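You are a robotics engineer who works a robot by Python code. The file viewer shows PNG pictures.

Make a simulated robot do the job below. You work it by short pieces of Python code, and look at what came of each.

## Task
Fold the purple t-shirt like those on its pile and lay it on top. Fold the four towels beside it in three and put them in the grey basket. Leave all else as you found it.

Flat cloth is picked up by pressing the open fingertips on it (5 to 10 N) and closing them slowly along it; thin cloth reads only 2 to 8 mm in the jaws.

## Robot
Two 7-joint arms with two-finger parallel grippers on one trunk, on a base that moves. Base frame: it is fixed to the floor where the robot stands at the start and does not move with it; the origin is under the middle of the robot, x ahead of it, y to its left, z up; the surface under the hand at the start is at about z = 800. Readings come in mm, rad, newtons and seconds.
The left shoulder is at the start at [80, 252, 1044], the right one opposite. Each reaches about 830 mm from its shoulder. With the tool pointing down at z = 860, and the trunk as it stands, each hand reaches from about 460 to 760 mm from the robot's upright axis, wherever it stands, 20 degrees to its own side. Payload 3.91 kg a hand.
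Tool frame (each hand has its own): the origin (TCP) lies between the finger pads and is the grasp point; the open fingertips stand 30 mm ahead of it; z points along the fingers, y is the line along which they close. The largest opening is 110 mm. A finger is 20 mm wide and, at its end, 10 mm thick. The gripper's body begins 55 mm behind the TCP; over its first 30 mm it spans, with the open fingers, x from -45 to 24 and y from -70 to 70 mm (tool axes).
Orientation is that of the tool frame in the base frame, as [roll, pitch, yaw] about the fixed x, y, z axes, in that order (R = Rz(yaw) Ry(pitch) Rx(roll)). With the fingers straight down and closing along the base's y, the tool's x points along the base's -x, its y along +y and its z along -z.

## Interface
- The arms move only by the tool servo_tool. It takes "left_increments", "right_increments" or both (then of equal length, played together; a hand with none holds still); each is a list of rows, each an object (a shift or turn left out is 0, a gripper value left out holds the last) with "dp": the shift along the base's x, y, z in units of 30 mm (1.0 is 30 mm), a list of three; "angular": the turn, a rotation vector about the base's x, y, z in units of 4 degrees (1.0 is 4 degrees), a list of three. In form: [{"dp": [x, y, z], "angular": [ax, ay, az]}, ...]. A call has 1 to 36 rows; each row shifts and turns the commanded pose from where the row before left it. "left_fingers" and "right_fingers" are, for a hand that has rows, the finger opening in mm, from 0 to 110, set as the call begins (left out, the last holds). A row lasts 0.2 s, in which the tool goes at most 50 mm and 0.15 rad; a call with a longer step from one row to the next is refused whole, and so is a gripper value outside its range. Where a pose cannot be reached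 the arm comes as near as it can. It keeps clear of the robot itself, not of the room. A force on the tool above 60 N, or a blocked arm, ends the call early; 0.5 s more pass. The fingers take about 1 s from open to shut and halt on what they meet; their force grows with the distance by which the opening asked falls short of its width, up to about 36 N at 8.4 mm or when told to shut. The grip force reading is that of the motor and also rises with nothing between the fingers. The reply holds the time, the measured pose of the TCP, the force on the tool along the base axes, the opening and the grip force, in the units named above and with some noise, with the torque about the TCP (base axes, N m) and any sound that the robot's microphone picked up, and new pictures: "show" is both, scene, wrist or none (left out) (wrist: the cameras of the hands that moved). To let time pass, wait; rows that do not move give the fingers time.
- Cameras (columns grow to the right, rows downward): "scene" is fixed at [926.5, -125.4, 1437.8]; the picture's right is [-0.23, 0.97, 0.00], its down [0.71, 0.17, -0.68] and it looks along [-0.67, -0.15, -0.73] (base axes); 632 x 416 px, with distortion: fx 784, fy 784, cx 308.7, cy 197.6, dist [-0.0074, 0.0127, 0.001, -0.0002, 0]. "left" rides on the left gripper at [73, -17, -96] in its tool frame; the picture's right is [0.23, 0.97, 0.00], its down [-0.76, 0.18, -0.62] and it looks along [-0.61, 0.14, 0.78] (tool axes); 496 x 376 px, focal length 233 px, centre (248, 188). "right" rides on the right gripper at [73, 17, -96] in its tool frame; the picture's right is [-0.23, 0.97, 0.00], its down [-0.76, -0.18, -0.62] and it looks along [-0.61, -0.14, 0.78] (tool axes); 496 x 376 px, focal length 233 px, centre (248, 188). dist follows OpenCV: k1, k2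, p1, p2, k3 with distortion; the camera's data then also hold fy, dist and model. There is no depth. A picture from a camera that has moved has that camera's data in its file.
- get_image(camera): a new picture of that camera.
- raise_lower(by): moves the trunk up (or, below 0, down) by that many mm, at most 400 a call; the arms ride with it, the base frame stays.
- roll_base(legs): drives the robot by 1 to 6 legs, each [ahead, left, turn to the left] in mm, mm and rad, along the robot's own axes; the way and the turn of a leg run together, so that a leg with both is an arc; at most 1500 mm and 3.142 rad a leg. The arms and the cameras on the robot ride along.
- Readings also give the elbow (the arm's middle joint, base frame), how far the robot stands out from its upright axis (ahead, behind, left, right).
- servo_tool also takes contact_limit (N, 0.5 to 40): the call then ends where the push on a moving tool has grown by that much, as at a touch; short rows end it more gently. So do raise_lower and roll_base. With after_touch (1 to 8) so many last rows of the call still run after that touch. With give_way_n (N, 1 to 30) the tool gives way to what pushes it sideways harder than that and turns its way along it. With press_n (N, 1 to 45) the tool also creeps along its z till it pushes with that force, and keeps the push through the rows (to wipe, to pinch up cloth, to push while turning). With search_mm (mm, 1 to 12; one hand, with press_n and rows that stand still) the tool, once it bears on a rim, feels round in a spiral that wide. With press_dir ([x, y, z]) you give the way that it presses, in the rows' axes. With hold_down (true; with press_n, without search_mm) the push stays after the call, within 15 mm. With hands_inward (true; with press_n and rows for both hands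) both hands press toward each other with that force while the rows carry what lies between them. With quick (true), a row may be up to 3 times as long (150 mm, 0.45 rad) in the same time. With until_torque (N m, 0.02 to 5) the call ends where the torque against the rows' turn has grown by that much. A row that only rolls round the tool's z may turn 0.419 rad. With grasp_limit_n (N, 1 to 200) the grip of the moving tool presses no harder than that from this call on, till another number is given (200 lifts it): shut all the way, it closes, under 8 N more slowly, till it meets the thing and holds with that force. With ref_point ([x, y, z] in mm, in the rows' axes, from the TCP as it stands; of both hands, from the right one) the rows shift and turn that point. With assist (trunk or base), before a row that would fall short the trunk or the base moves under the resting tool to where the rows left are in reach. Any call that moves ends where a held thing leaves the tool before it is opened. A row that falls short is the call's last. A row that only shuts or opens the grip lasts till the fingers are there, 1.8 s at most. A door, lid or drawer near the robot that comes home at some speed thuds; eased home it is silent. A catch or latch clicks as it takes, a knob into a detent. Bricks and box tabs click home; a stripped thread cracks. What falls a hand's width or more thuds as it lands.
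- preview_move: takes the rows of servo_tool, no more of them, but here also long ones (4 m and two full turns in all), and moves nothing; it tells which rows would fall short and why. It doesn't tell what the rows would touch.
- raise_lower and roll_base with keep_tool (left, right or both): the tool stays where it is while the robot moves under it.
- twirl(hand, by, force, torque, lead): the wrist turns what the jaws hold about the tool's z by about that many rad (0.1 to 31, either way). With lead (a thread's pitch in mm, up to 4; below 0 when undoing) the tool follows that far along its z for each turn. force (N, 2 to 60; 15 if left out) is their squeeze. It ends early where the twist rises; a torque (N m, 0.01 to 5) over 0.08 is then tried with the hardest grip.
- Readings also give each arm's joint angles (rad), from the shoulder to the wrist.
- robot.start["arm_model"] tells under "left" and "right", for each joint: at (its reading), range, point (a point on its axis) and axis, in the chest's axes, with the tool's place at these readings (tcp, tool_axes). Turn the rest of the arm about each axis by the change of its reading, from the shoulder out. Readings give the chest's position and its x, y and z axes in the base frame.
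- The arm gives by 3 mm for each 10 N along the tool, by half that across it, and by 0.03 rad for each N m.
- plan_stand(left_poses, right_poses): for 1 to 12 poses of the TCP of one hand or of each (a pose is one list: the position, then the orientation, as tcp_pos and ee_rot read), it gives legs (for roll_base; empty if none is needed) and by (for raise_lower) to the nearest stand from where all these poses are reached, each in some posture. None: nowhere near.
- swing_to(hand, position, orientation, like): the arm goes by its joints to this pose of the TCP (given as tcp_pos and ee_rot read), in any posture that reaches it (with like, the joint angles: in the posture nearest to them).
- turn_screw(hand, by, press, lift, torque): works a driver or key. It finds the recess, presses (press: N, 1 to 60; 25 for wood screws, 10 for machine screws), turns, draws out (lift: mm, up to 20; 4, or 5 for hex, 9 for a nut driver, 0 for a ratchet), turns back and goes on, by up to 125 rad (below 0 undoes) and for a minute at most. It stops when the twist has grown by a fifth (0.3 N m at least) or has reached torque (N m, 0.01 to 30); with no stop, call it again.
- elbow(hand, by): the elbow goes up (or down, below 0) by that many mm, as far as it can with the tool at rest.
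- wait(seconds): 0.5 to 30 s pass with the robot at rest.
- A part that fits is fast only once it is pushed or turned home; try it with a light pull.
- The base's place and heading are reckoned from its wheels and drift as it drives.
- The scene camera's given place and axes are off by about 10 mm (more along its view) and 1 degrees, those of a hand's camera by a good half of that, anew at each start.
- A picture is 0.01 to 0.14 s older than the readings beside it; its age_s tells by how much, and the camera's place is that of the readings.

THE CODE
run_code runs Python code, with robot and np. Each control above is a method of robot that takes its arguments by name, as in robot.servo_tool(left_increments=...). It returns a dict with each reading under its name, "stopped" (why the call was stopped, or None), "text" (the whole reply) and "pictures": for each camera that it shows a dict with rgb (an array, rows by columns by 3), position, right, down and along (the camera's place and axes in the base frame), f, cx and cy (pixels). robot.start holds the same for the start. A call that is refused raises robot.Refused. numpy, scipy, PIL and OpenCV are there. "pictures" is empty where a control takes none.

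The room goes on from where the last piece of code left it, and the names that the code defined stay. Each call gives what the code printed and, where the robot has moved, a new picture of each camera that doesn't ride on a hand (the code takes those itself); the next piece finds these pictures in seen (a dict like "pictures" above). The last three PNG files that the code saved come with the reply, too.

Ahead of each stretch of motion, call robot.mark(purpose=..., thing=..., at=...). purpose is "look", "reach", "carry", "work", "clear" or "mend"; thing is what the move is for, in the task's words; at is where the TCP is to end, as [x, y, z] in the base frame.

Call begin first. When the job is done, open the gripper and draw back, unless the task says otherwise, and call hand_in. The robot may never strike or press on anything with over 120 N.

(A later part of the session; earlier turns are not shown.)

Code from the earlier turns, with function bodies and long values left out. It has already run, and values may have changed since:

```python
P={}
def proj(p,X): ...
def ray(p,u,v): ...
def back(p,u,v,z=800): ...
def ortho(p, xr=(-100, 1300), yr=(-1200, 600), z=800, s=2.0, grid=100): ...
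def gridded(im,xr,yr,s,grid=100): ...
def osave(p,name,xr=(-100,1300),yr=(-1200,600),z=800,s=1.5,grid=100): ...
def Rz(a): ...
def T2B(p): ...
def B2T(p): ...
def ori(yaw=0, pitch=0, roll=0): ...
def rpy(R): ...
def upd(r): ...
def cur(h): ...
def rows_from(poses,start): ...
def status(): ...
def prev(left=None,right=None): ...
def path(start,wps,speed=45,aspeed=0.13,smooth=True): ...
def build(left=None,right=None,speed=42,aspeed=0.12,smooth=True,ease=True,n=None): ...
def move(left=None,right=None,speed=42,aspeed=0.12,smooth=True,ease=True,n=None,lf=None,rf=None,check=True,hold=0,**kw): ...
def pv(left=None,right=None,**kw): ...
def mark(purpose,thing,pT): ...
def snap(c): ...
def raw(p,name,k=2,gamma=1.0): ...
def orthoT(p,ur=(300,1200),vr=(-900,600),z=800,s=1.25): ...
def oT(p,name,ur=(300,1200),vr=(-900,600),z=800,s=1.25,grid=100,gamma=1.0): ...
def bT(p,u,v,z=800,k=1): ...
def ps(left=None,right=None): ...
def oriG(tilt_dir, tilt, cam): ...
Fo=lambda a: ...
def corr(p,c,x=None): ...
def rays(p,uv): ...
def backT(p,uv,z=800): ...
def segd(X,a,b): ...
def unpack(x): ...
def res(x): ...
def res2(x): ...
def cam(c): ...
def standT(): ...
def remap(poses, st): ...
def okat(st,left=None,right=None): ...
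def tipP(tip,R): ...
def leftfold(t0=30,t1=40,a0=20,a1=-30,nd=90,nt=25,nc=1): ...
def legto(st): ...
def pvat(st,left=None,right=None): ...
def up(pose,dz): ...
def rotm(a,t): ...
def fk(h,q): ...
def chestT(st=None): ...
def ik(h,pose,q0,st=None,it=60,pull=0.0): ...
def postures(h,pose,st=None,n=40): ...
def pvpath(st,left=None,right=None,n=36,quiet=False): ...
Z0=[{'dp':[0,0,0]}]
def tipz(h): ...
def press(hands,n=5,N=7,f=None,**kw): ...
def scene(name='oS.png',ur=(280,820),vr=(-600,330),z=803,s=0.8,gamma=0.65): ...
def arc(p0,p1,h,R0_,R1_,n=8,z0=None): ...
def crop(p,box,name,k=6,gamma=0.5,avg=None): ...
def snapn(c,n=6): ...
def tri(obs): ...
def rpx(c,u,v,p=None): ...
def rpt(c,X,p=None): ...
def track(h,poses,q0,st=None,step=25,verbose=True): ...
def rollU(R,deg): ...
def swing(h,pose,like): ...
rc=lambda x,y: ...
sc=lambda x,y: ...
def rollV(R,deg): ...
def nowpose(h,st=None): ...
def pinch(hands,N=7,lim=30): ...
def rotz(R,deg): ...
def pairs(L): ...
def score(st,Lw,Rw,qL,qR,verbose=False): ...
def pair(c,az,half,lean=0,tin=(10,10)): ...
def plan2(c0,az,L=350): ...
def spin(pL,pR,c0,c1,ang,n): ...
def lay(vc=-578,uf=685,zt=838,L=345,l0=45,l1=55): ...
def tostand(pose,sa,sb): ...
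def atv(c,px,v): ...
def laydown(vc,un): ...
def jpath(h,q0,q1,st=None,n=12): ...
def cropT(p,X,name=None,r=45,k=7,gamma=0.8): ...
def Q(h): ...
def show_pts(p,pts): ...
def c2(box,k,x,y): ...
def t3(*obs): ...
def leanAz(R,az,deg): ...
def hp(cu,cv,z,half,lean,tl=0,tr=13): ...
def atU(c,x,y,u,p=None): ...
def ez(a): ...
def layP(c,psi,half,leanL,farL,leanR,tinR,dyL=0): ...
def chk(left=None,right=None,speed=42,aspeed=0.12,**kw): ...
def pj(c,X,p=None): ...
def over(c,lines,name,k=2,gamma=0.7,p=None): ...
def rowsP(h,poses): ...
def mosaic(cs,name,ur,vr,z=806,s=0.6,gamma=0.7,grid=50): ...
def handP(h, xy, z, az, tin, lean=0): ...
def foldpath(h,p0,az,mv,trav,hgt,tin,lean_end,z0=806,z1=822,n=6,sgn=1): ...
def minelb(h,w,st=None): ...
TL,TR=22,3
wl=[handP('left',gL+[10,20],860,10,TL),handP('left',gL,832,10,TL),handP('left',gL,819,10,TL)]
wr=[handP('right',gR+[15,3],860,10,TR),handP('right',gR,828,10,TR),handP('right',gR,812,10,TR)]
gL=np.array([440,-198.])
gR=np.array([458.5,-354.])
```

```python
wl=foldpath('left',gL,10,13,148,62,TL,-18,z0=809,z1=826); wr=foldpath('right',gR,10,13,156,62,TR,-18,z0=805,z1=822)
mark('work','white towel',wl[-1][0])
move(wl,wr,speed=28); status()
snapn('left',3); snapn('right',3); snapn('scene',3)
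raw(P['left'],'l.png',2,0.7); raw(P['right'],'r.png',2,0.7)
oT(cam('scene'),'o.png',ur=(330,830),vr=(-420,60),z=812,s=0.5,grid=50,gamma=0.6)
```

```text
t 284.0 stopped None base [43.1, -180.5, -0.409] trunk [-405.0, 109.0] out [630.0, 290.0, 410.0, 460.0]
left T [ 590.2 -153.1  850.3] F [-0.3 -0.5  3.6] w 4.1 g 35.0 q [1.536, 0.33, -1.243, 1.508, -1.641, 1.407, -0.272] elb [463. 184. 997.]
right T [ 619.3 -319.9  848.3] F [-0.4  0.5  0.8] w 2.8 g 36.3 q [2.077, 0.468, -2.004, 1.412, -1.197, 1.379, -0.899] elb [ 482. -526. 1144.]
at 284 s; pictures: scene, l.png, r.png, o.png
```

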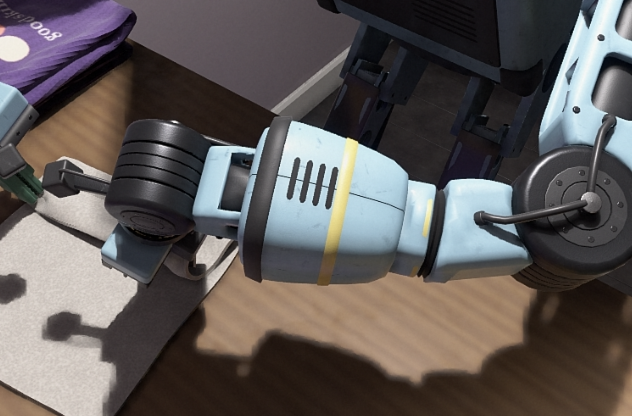

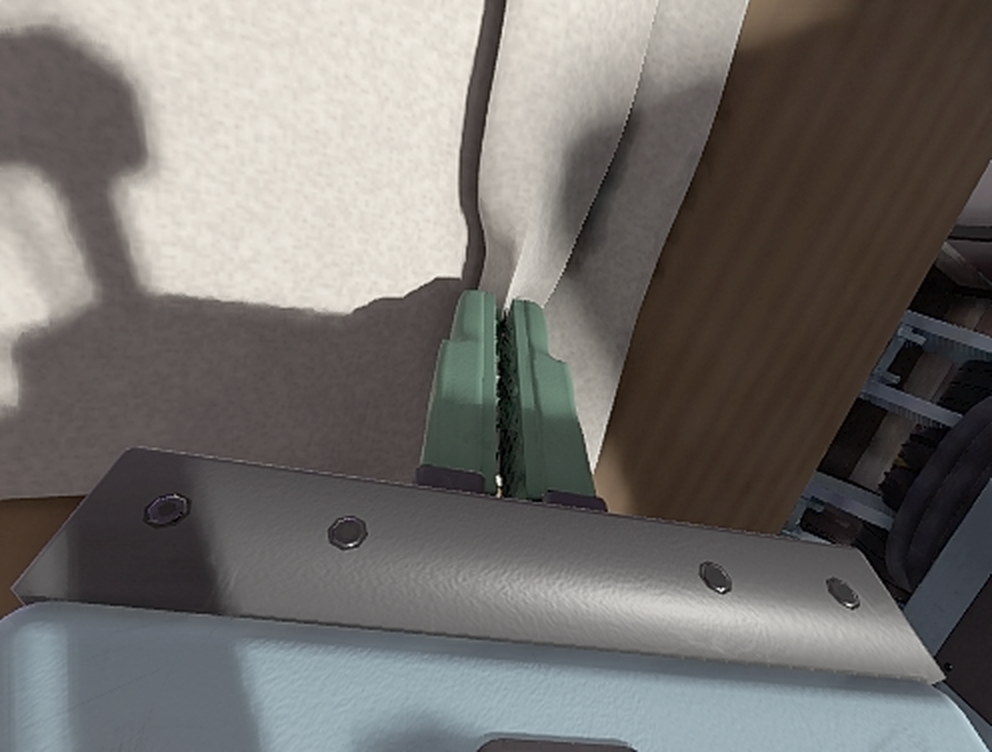

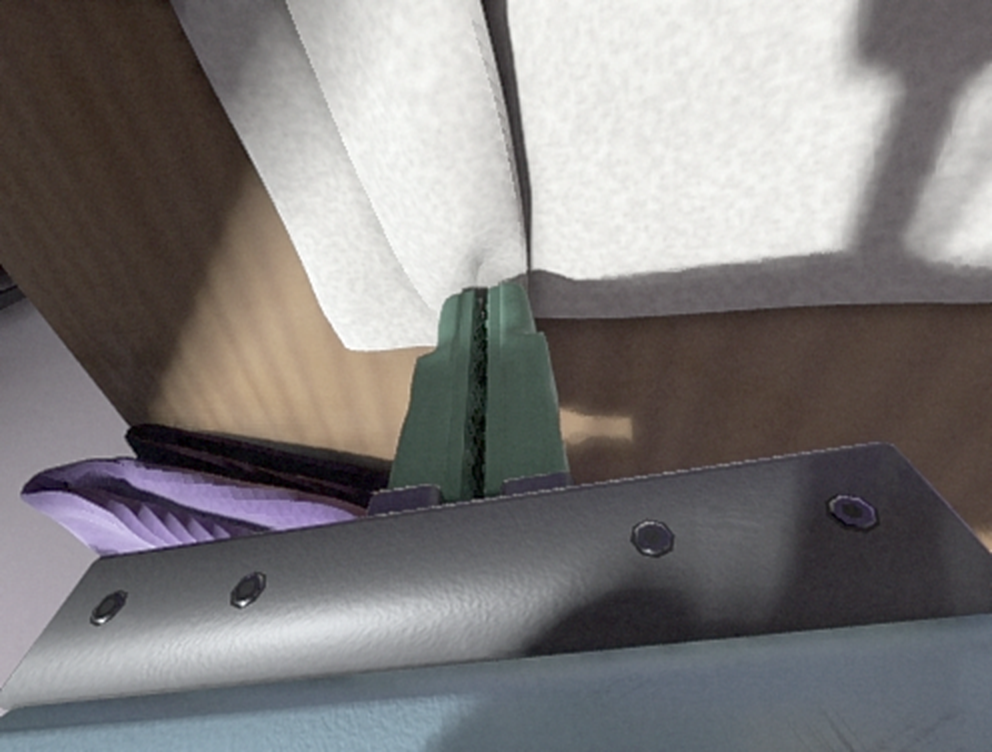

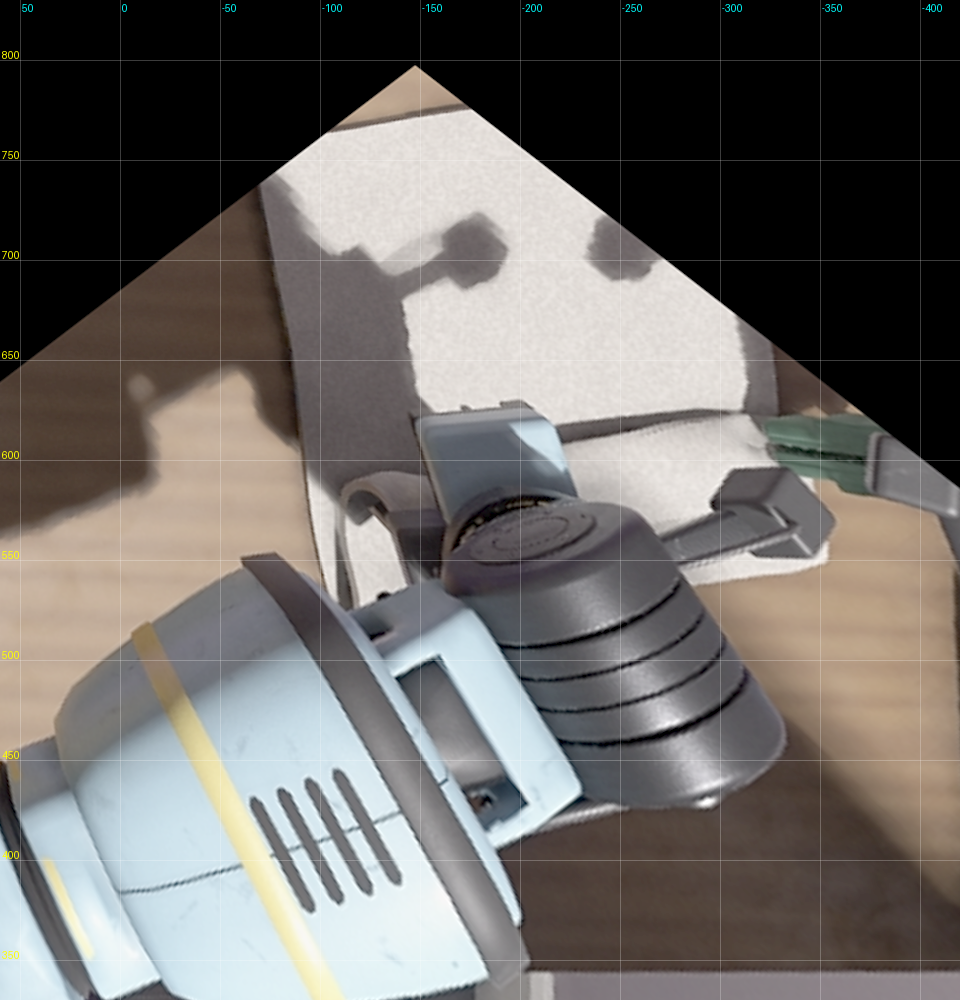

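```python
eL=gL+ez(13)[:2]*146; eR=gR+ez(13)[:2]*152
for ln in (-48,-42,-36):
    wl=[handP('left',eL,836,10,TL-4,ln)]; wr=[handP('right',eR,832,10,TR,ln)]
    t=chk(wl,wr,28); print(ln,t)
    if 'fall short' not in t: break
move(wl,wr,speed=28); status()
snapn('left',3); snapn('right',3)
raw(P['left'],'l.png',2,0.7); raw(P['right'],'r.png',2,0.7)
```

```text
-48 every row is in reach
t 285.5 stopped None base [43.1, -180.5, -0.409] trunk [-405.0, 109.0] out [720.0, 290.0, 340.0, 340.0]
left T [ 601.9 -151.4  853.8] F [0.2 0.1 0.2] w 4.1 g 34.6 q [1.566, 0.108, -1.178, 0.906, -1.278, 1.751, -0.473] elb [ 476.  111. 1003.]
right T [ 629.3 -317.1  851.3] F [-0.5  1.2  0.3] w 2.7 g 36.1 q [1.881, 0.103, -2.004, 0.599, -0.976, 1.997, -1.244] elb [ 500. -408. 1080.]
at 286 s; pictures: scene, l.png, r.png
```

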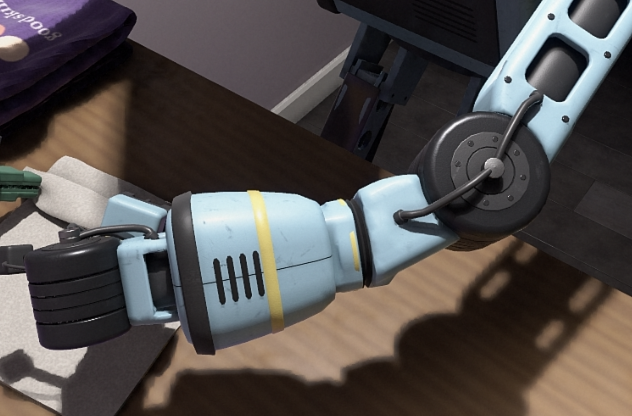

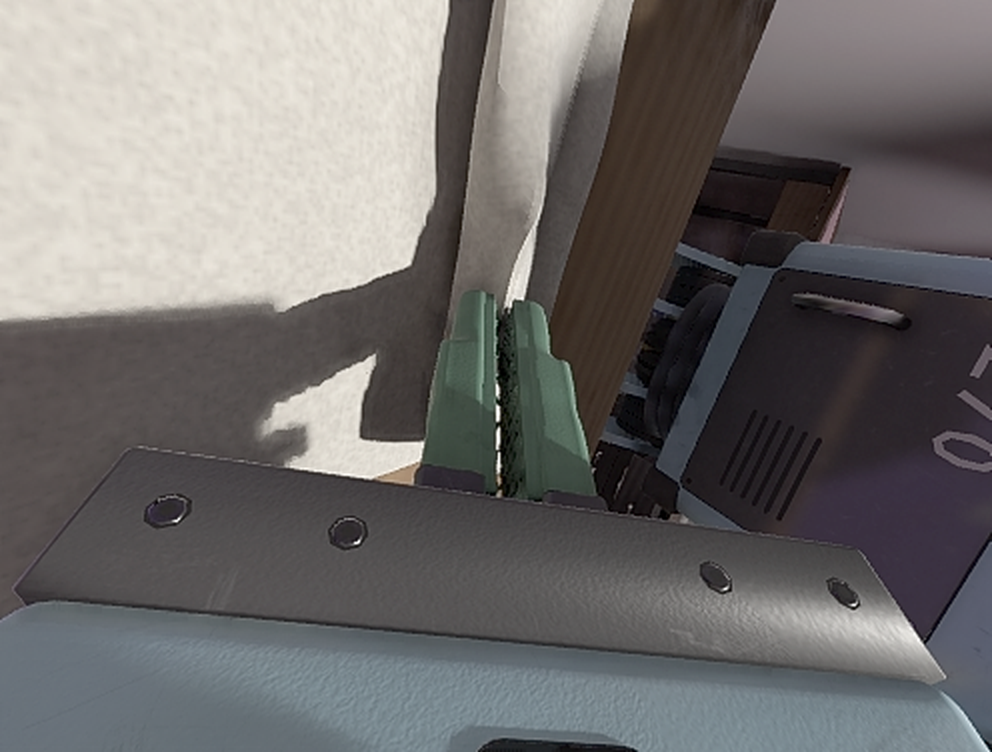

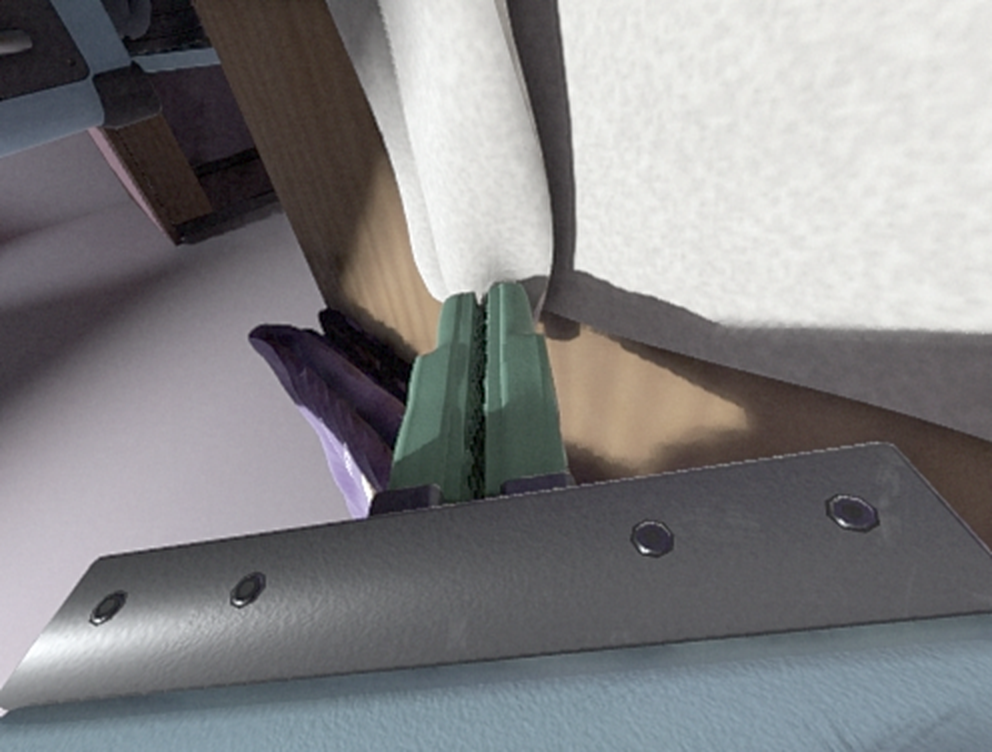

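```python
d13=ez(13)[:2]
fL=np.array([733,-92.]); fR=np.array([765,-280.])
wl=[handP('left',eL+d13*6,840,10,TL-4,-47),handP('left',eL+d13*55,880,10,14,-22),handP('left',fL-d13*25,915,9,12,0)]
wr=[handP('right',eR+d13*4,836,10,TR,-46),handP('right',eR+d13*55,876,10,8,-20),handP('right',fR-d13*25,915,9,10,0)]
print(chk(wl,wr,30))
mark('clear','white towel',wl[-1][0])
upd(robot.servo_tool(left_increments=Z0*1,right_increments=Z0*1,left_fingers=38,right_fingers=38))
move(wl,wr,speed=30); status()
snapn('left',3); snapn('right',3); snapn('scene',3)
raw(P['left'],'l.png',2,0.7); raw(P['right'],'r.png',2,0.7)
mosaic([cam('left'),cam('right')],'o.png',(480,860),(-400,-20),s=0.5)
```

```text
every row is in reach
t 288.7 stopped None base [43.1, -180.5, -0.409] trunk [-405.0, 109.0] out [700.0, 290.0, 400.0, 420.0]
left T [708.2 -91.4 944.5] F [0.1 0.  0. ] w 37.9 g 0.0 q [1.84, 0.297, -1.292, 1.265, -1.721, 1.541, -0.476] elb [ 495.  173. 1090.]
right T [ 741.7 -291.   944.5] F [-0.6  0.3  0.2] w 37.7 g 0.1 q [2.155, 0.361, -1.871, 1.08, -1.187, 1.318, -1.08] elb [ 492. -492. 1175.]
at 289 s; pictures: scene, l.png, r.png, o.png
```

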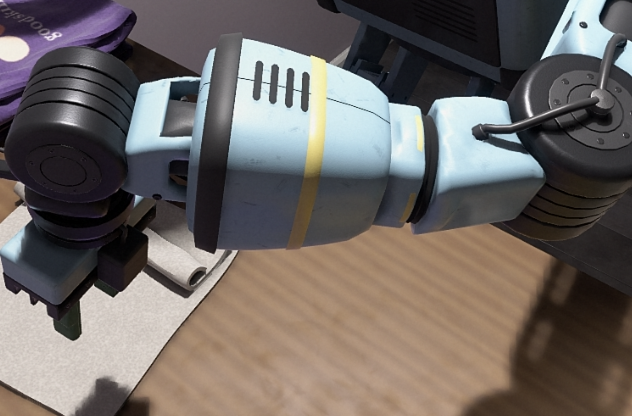

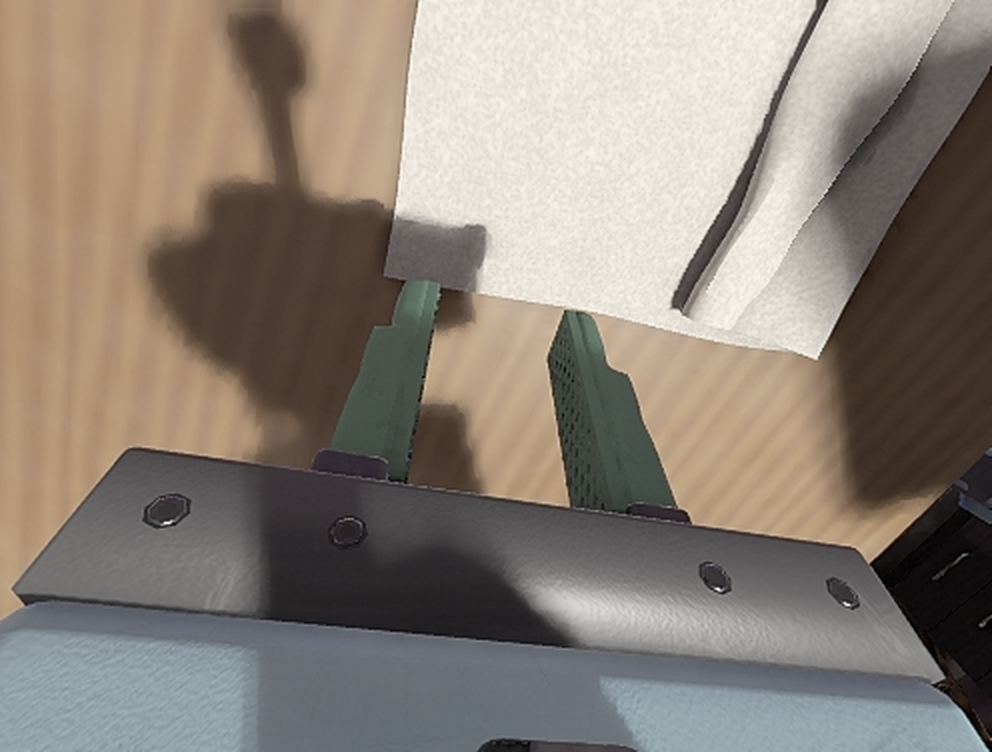

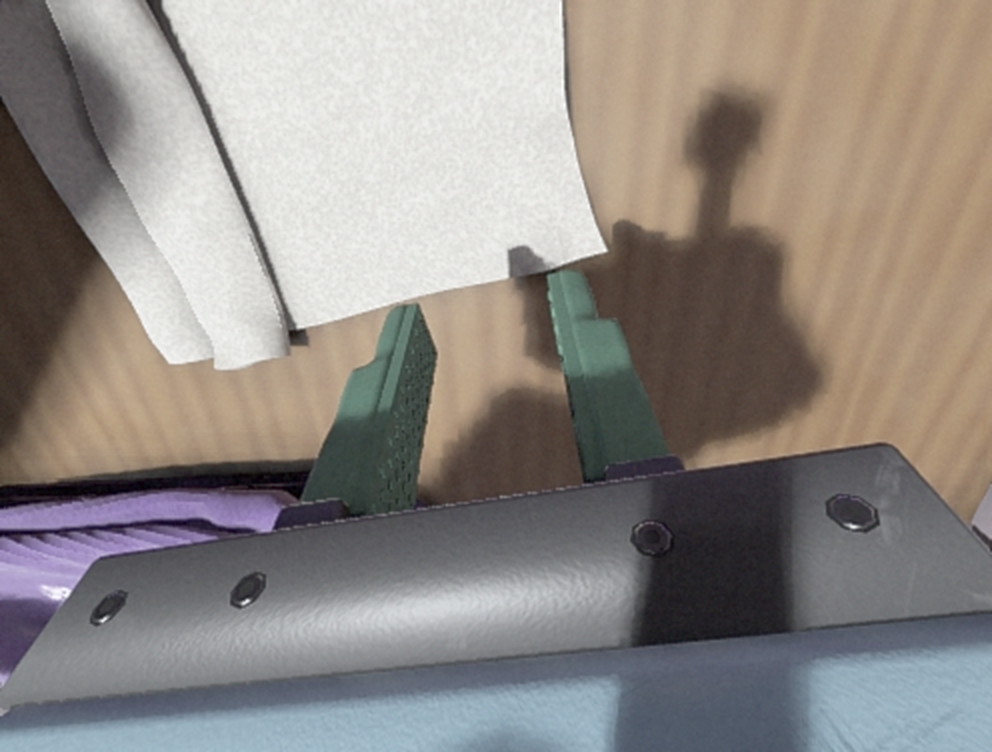

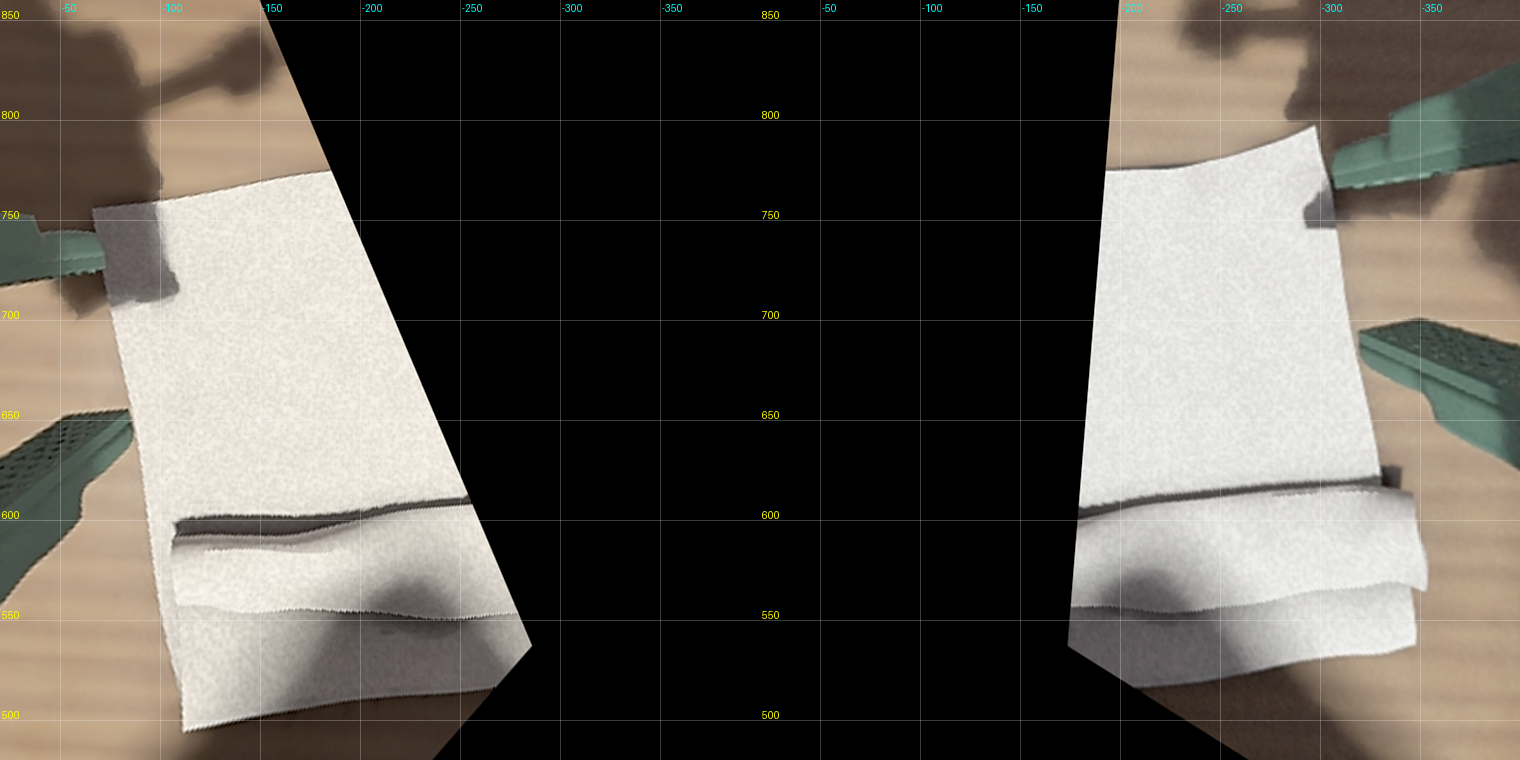

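```python
def nearF(h,xy,zlow,az,tin,lean,w=38,sgn=1):
    # pose such that the trailing finger's tip (for motion along sgn*az) is at xy with its lowest point at zlow
    R=handP(h,[0,0],0,az,tin,lean)[1]; y=B2T(R[:,1]); x=B2T(R[:,0])
    if y@ez(az)*sgn>0: y=-y
    off=y*(w/2+5); low=abs(x[2])*9+abs(y[2])*4
    return tipP(np.r_[xy[:2],zlow+low]-off,R)
bL=np.array([570,-143.]); bR=np.array([580,-300.]); d10=ez(10)[:2]
wl=[nearF('left',bL+d10*15,868,10,16,12),nearF('left',bL-d10*2,836,10,16,16),nearF('left',bL+d10*4,819,10,16,16),nearF('left',bL+d10*40,817.5,10,16,16),nearF('left',bL+d10*80,816,10,16,16),handP('left',fL-d13*25,870,9,12,4)]
wr=[nearF('right',bR+d10*15,868,10,12,12),nearF('right',bR-d10*2,836,10,12,16),nearF('right',bR+d10*4,819,10,12,16),nearF('right',bR+d10*40,817.5,10,12,16),nearF('right',bR+d10*80,816,10,12,16),handP('right',fR-d13*25,870,9,10,4)]
print(chk(wl,wr,24),minelb('right',wr))
mark('mend','white towel',wl[-2][0])
move(wl,wr,speed=24); status()
snapn('left',3); snapn('right',3); snapn('scene',3)
raw(P['left'],'l.png',2,0.7); raw(P['right'],'r.png',2,0.7)
mosaic([cam('left'),cam('right')],'o.png',(480,860),(-400,-20),s=0.5)
```

```text
every row is in reach (np.float64(-609.0), np.float64(-492.0), np.float64(0.1))
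t 292.4 stopped None base [43.1, -180.5, -0.409] trunk [-405.0, 109.0] out [690.0, 290.0, 410.0, 440.0]
left T [704.6 -92.2 899.5] F [-0.2 -0.1  0.1] w 37.9 g 0.1 q [1.78, 0.33, -1.349, 1.34, -1.808, 1.426, -0.45] elb [ 488.  183. 1068.]
right T [ 739.4 -290.8  899.4] F [-0.4  0.4  0.4] w 37.7 g 0.0 q [2.114, 0.394, -1.922, 1.168, -1.25, 1.159, -1.04] elb [ 489. -504. 1159.]
at 292 s; pictures: scene, l.png, r.png, o.png
```

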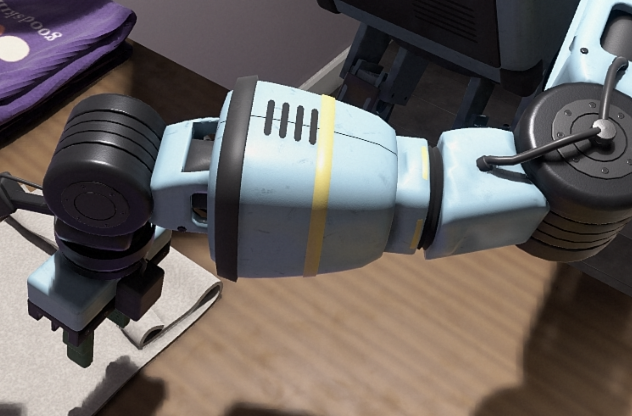

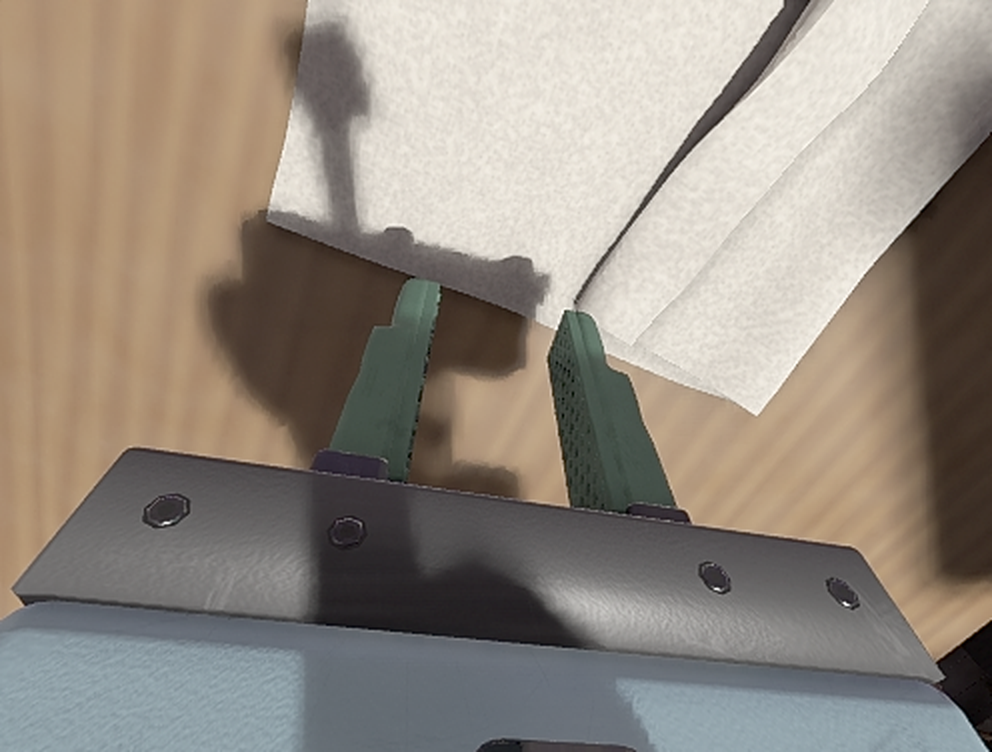

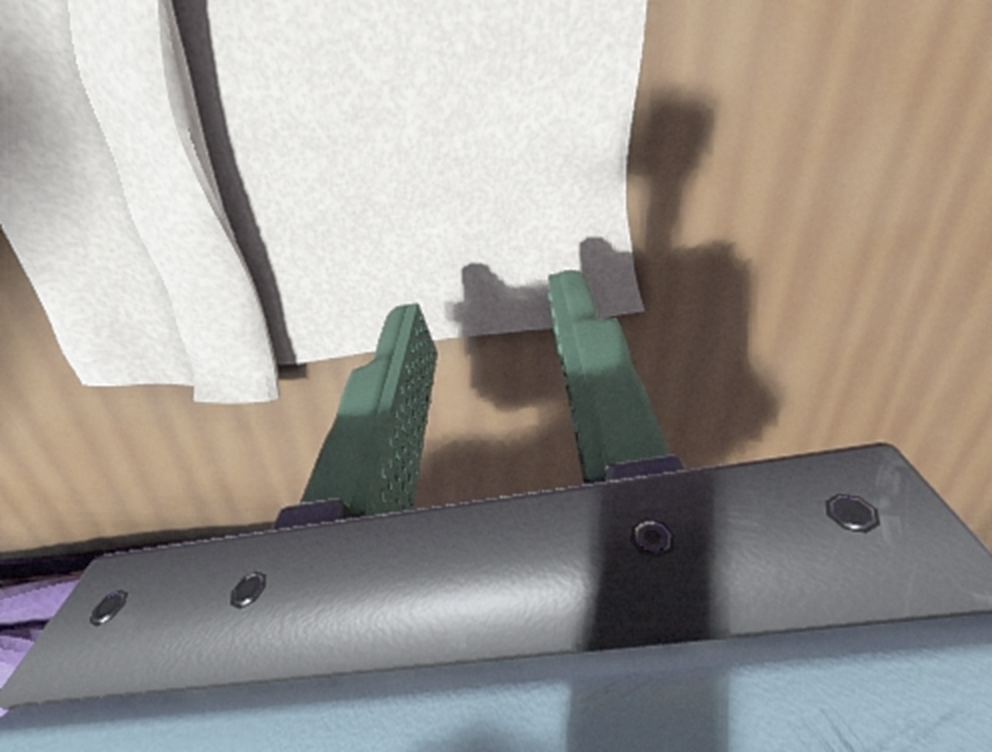

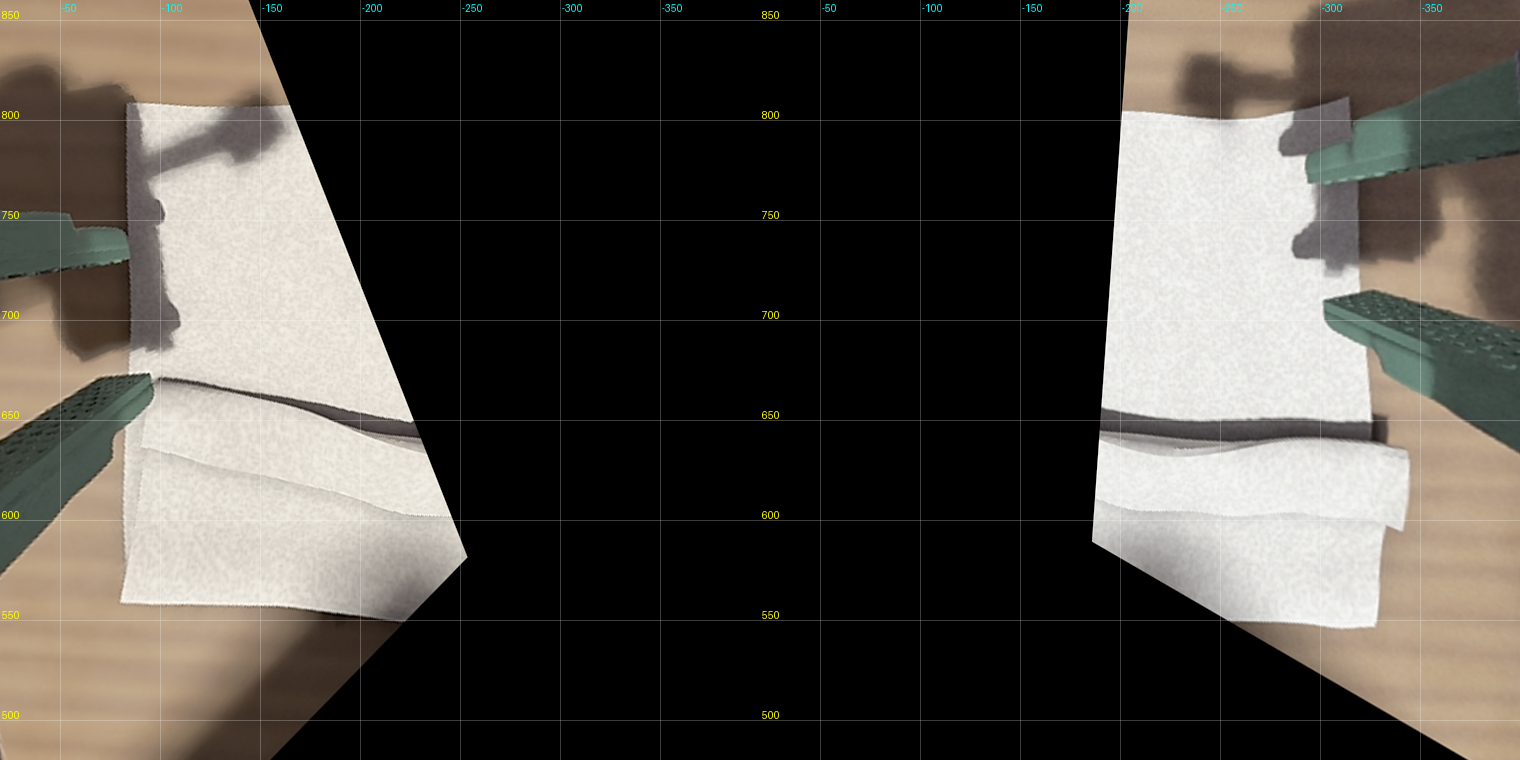

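```python
sL=np.array([611,-132.]); sR=np.array([588,-285.]); AZ=-2; dA=ez(AZ)[:2]
wl=[handP('left',sL+[10,0],850,AZ,15,5),handP('left',sL,826,AZ,15,5),handP('left',sL,815,AZ,15,5)]
wr=[handP('right',sR+[10,0],850,AZ,13,5),handP('right',sR,826,AZ,13,5),handP('right',sR,815,AZ,13,5)]
print(chk(wl,wr,30),minelb('right',wr))
mark('mend','white towel',wl[-1][0])
move(wl,wr,speed=32,lf=4,rf=4)
press(['left','right'],n=2,N=6)
snapn('left',3); snapn('right',3)
raw(P['left'],'l.png',2,0.9); raw(P['right'],'r.png',2,0.9)
```

```text
every row is in reach (np.float64(-586.0), np.float64(-503.0), np.float64(0.2))
press None [('left', array([ 611. , -131.2,  811.8]), array([0.1, 0.6, 4.4]), 4.3, 0.1), ('right', array([ 587.5, -284.7,  810.5]), array([-0.3, -0.3,  1.9]), 3.9, 0.0)]
at 296 s; pictures: scene, l.png, r.png
```

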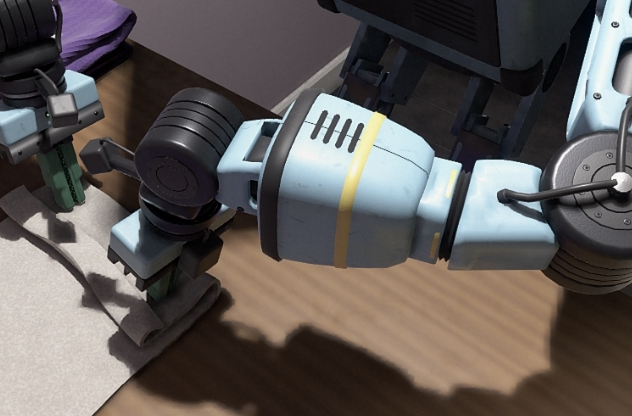

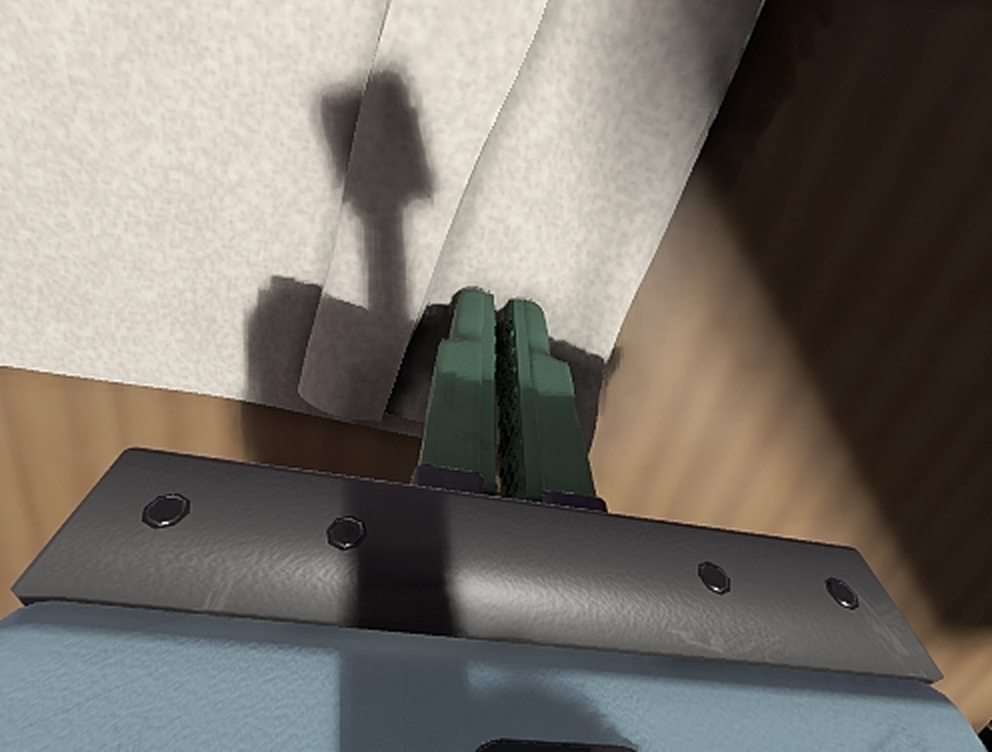

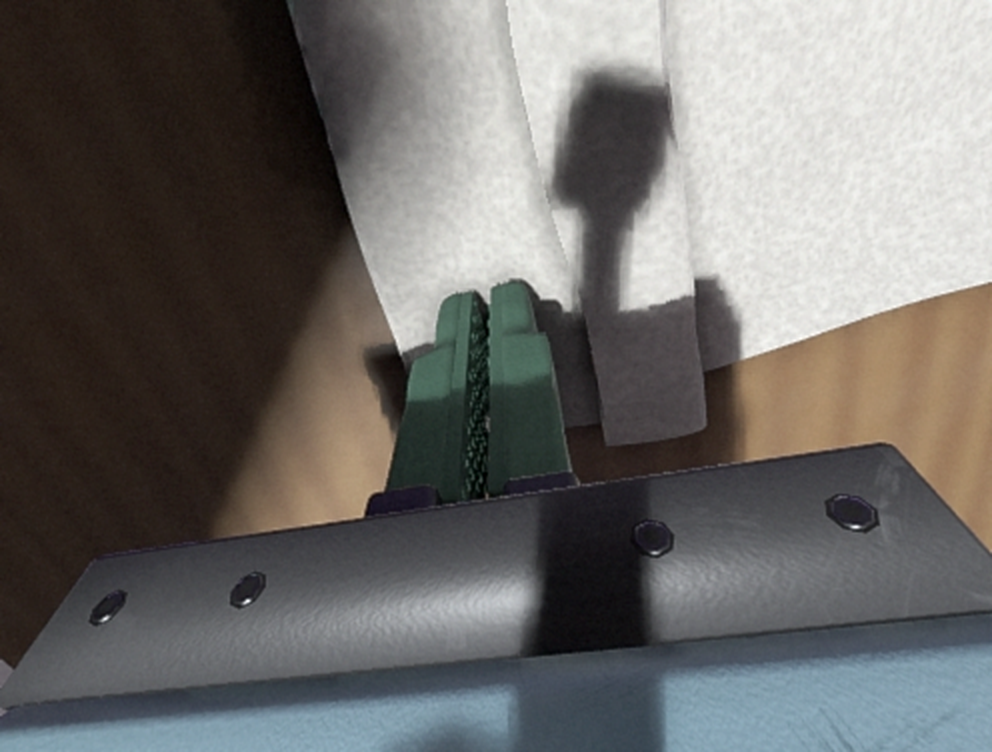

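```python
press(['left','right'],n=5,N=5,f=96)
snapn('left',3); snapn('right',3); snapn('scene',3)
raw(P['left'],'l.png',2,0.9); raw(P['right'],'r.png',2,0.9); raw(P['scene'],'s.png',2,0.8)
```

```text
press None [('left', array([ 611.3, -131.8,  815.2]), array([1.3, 0.6, 5.9]), 96.3, 0.2), ('right', array([ 587.5, -284.2,  812.6]), array([1.1, 0.2, 5.1]), 95.5, 0.1)]
at 298 s; pictures: scene, l.png, r.png, s.png
```

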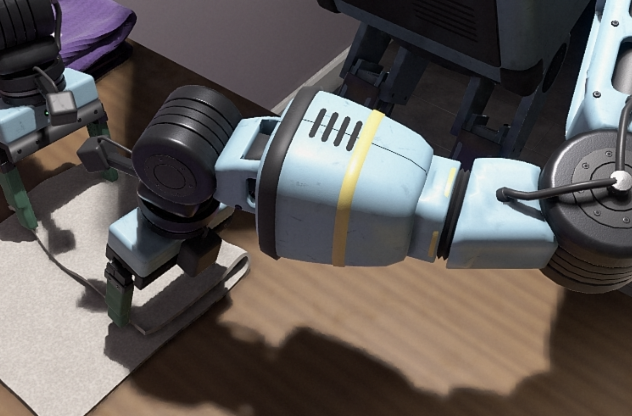

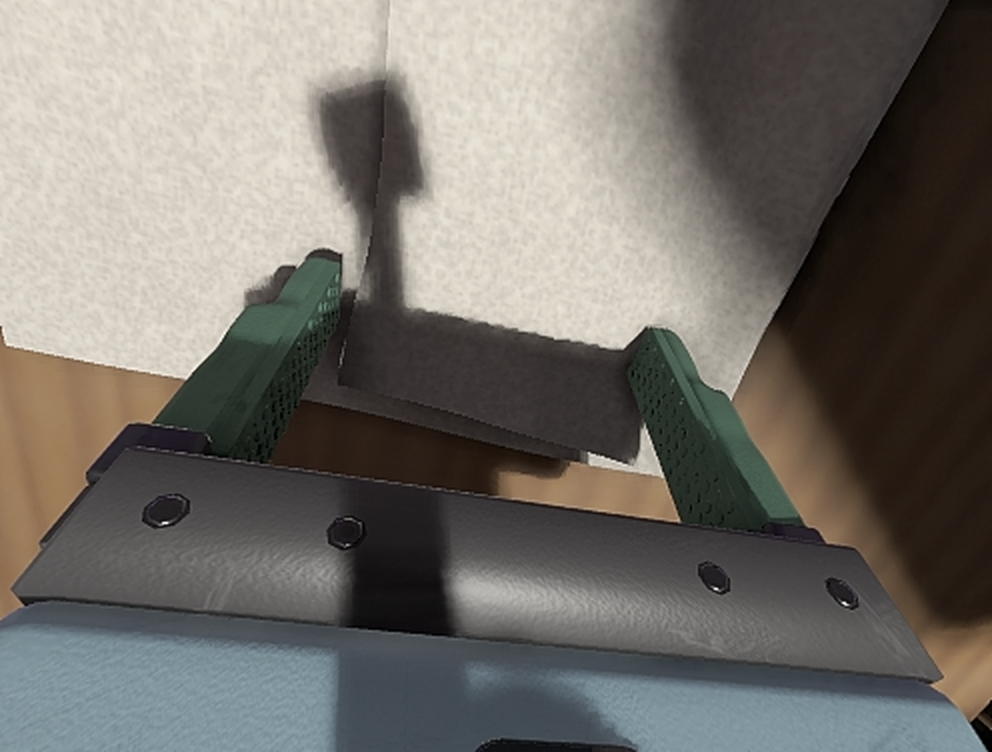

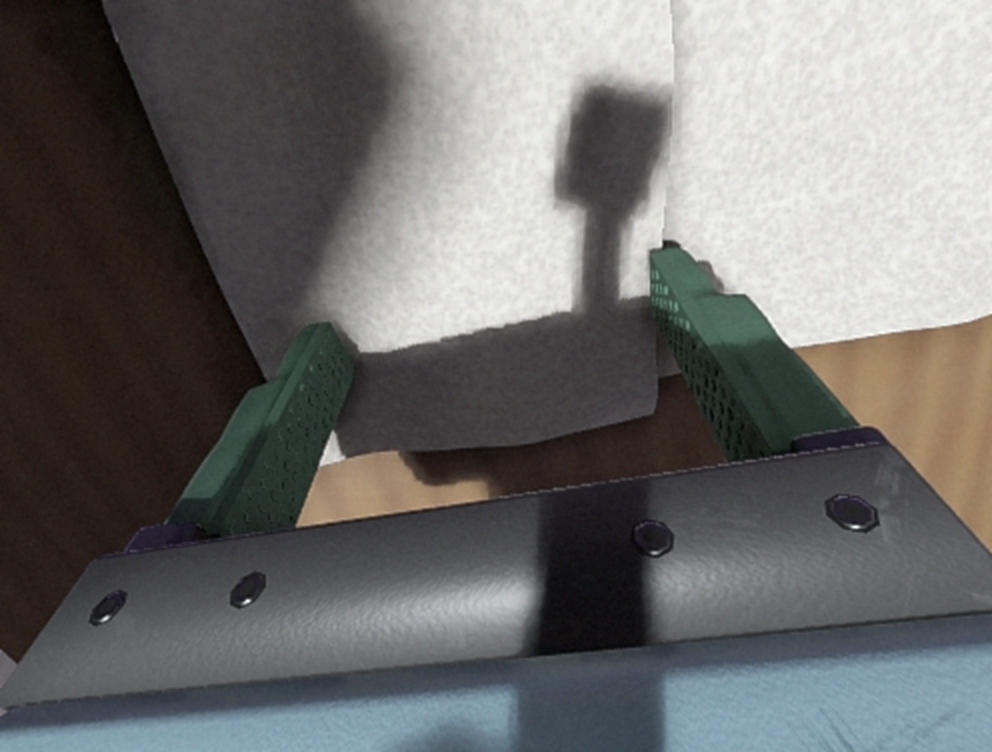

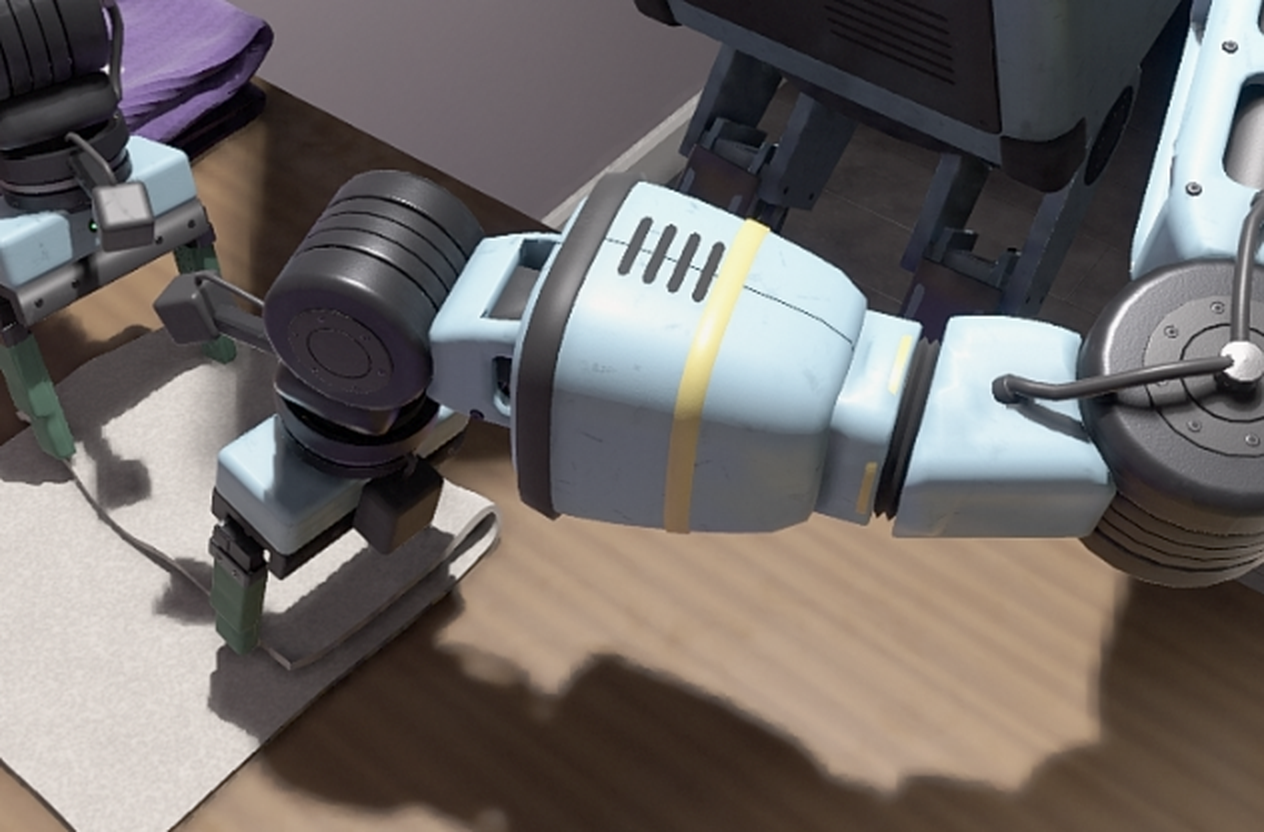

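```python
fL=np.array([735,-110.]); fR=np.array([735,-292.])
wl=[handP('left',sL+[3,0],845,AZ,15,5),handP('left',fL+[-50,0],900,AZ,13,0)]
wr=[handP('right',sR+[3,0],843,AZ,13,5),handP('right',fR+[-50,0],900,AZ,12,0)]
mark('reach','white towel',handP('left',fL,806,AZ,13,0)[0])
move(wl,wr,speed=32); status()
snapn('left',3); snapn('right',3); snapn('scene',3)
mosaic([cam('left'),cam('right')],'o.png',(460,820),(-380,-40),z=808,s=0.45)
```

```text
t 299.4 stopped None base [43.1, -180.5, -0.409] trunk [-405.0, 109.0] out [640.0, 290.0, 400.0, 480.0]
left T [ 685.1 -103.3  926.9] F [0.1 0.2 0.2] w 96.5 g 0.1 q [1.813, 0.314, -1.314, 1.34, -1.689, 1.513, -0.616] elb [ 493.  178. 1079.]
right T [ 684.6 -298.9  928.6] F [-0.6  0.3  0.2] w 95.8 g 0.0 q [2.215, 0.539, -1.943, 1.47, -1.241, 1.155, -0.709] elb [ 469. -549. 1186.]
at 299 s; pictures: scene, o.png
```

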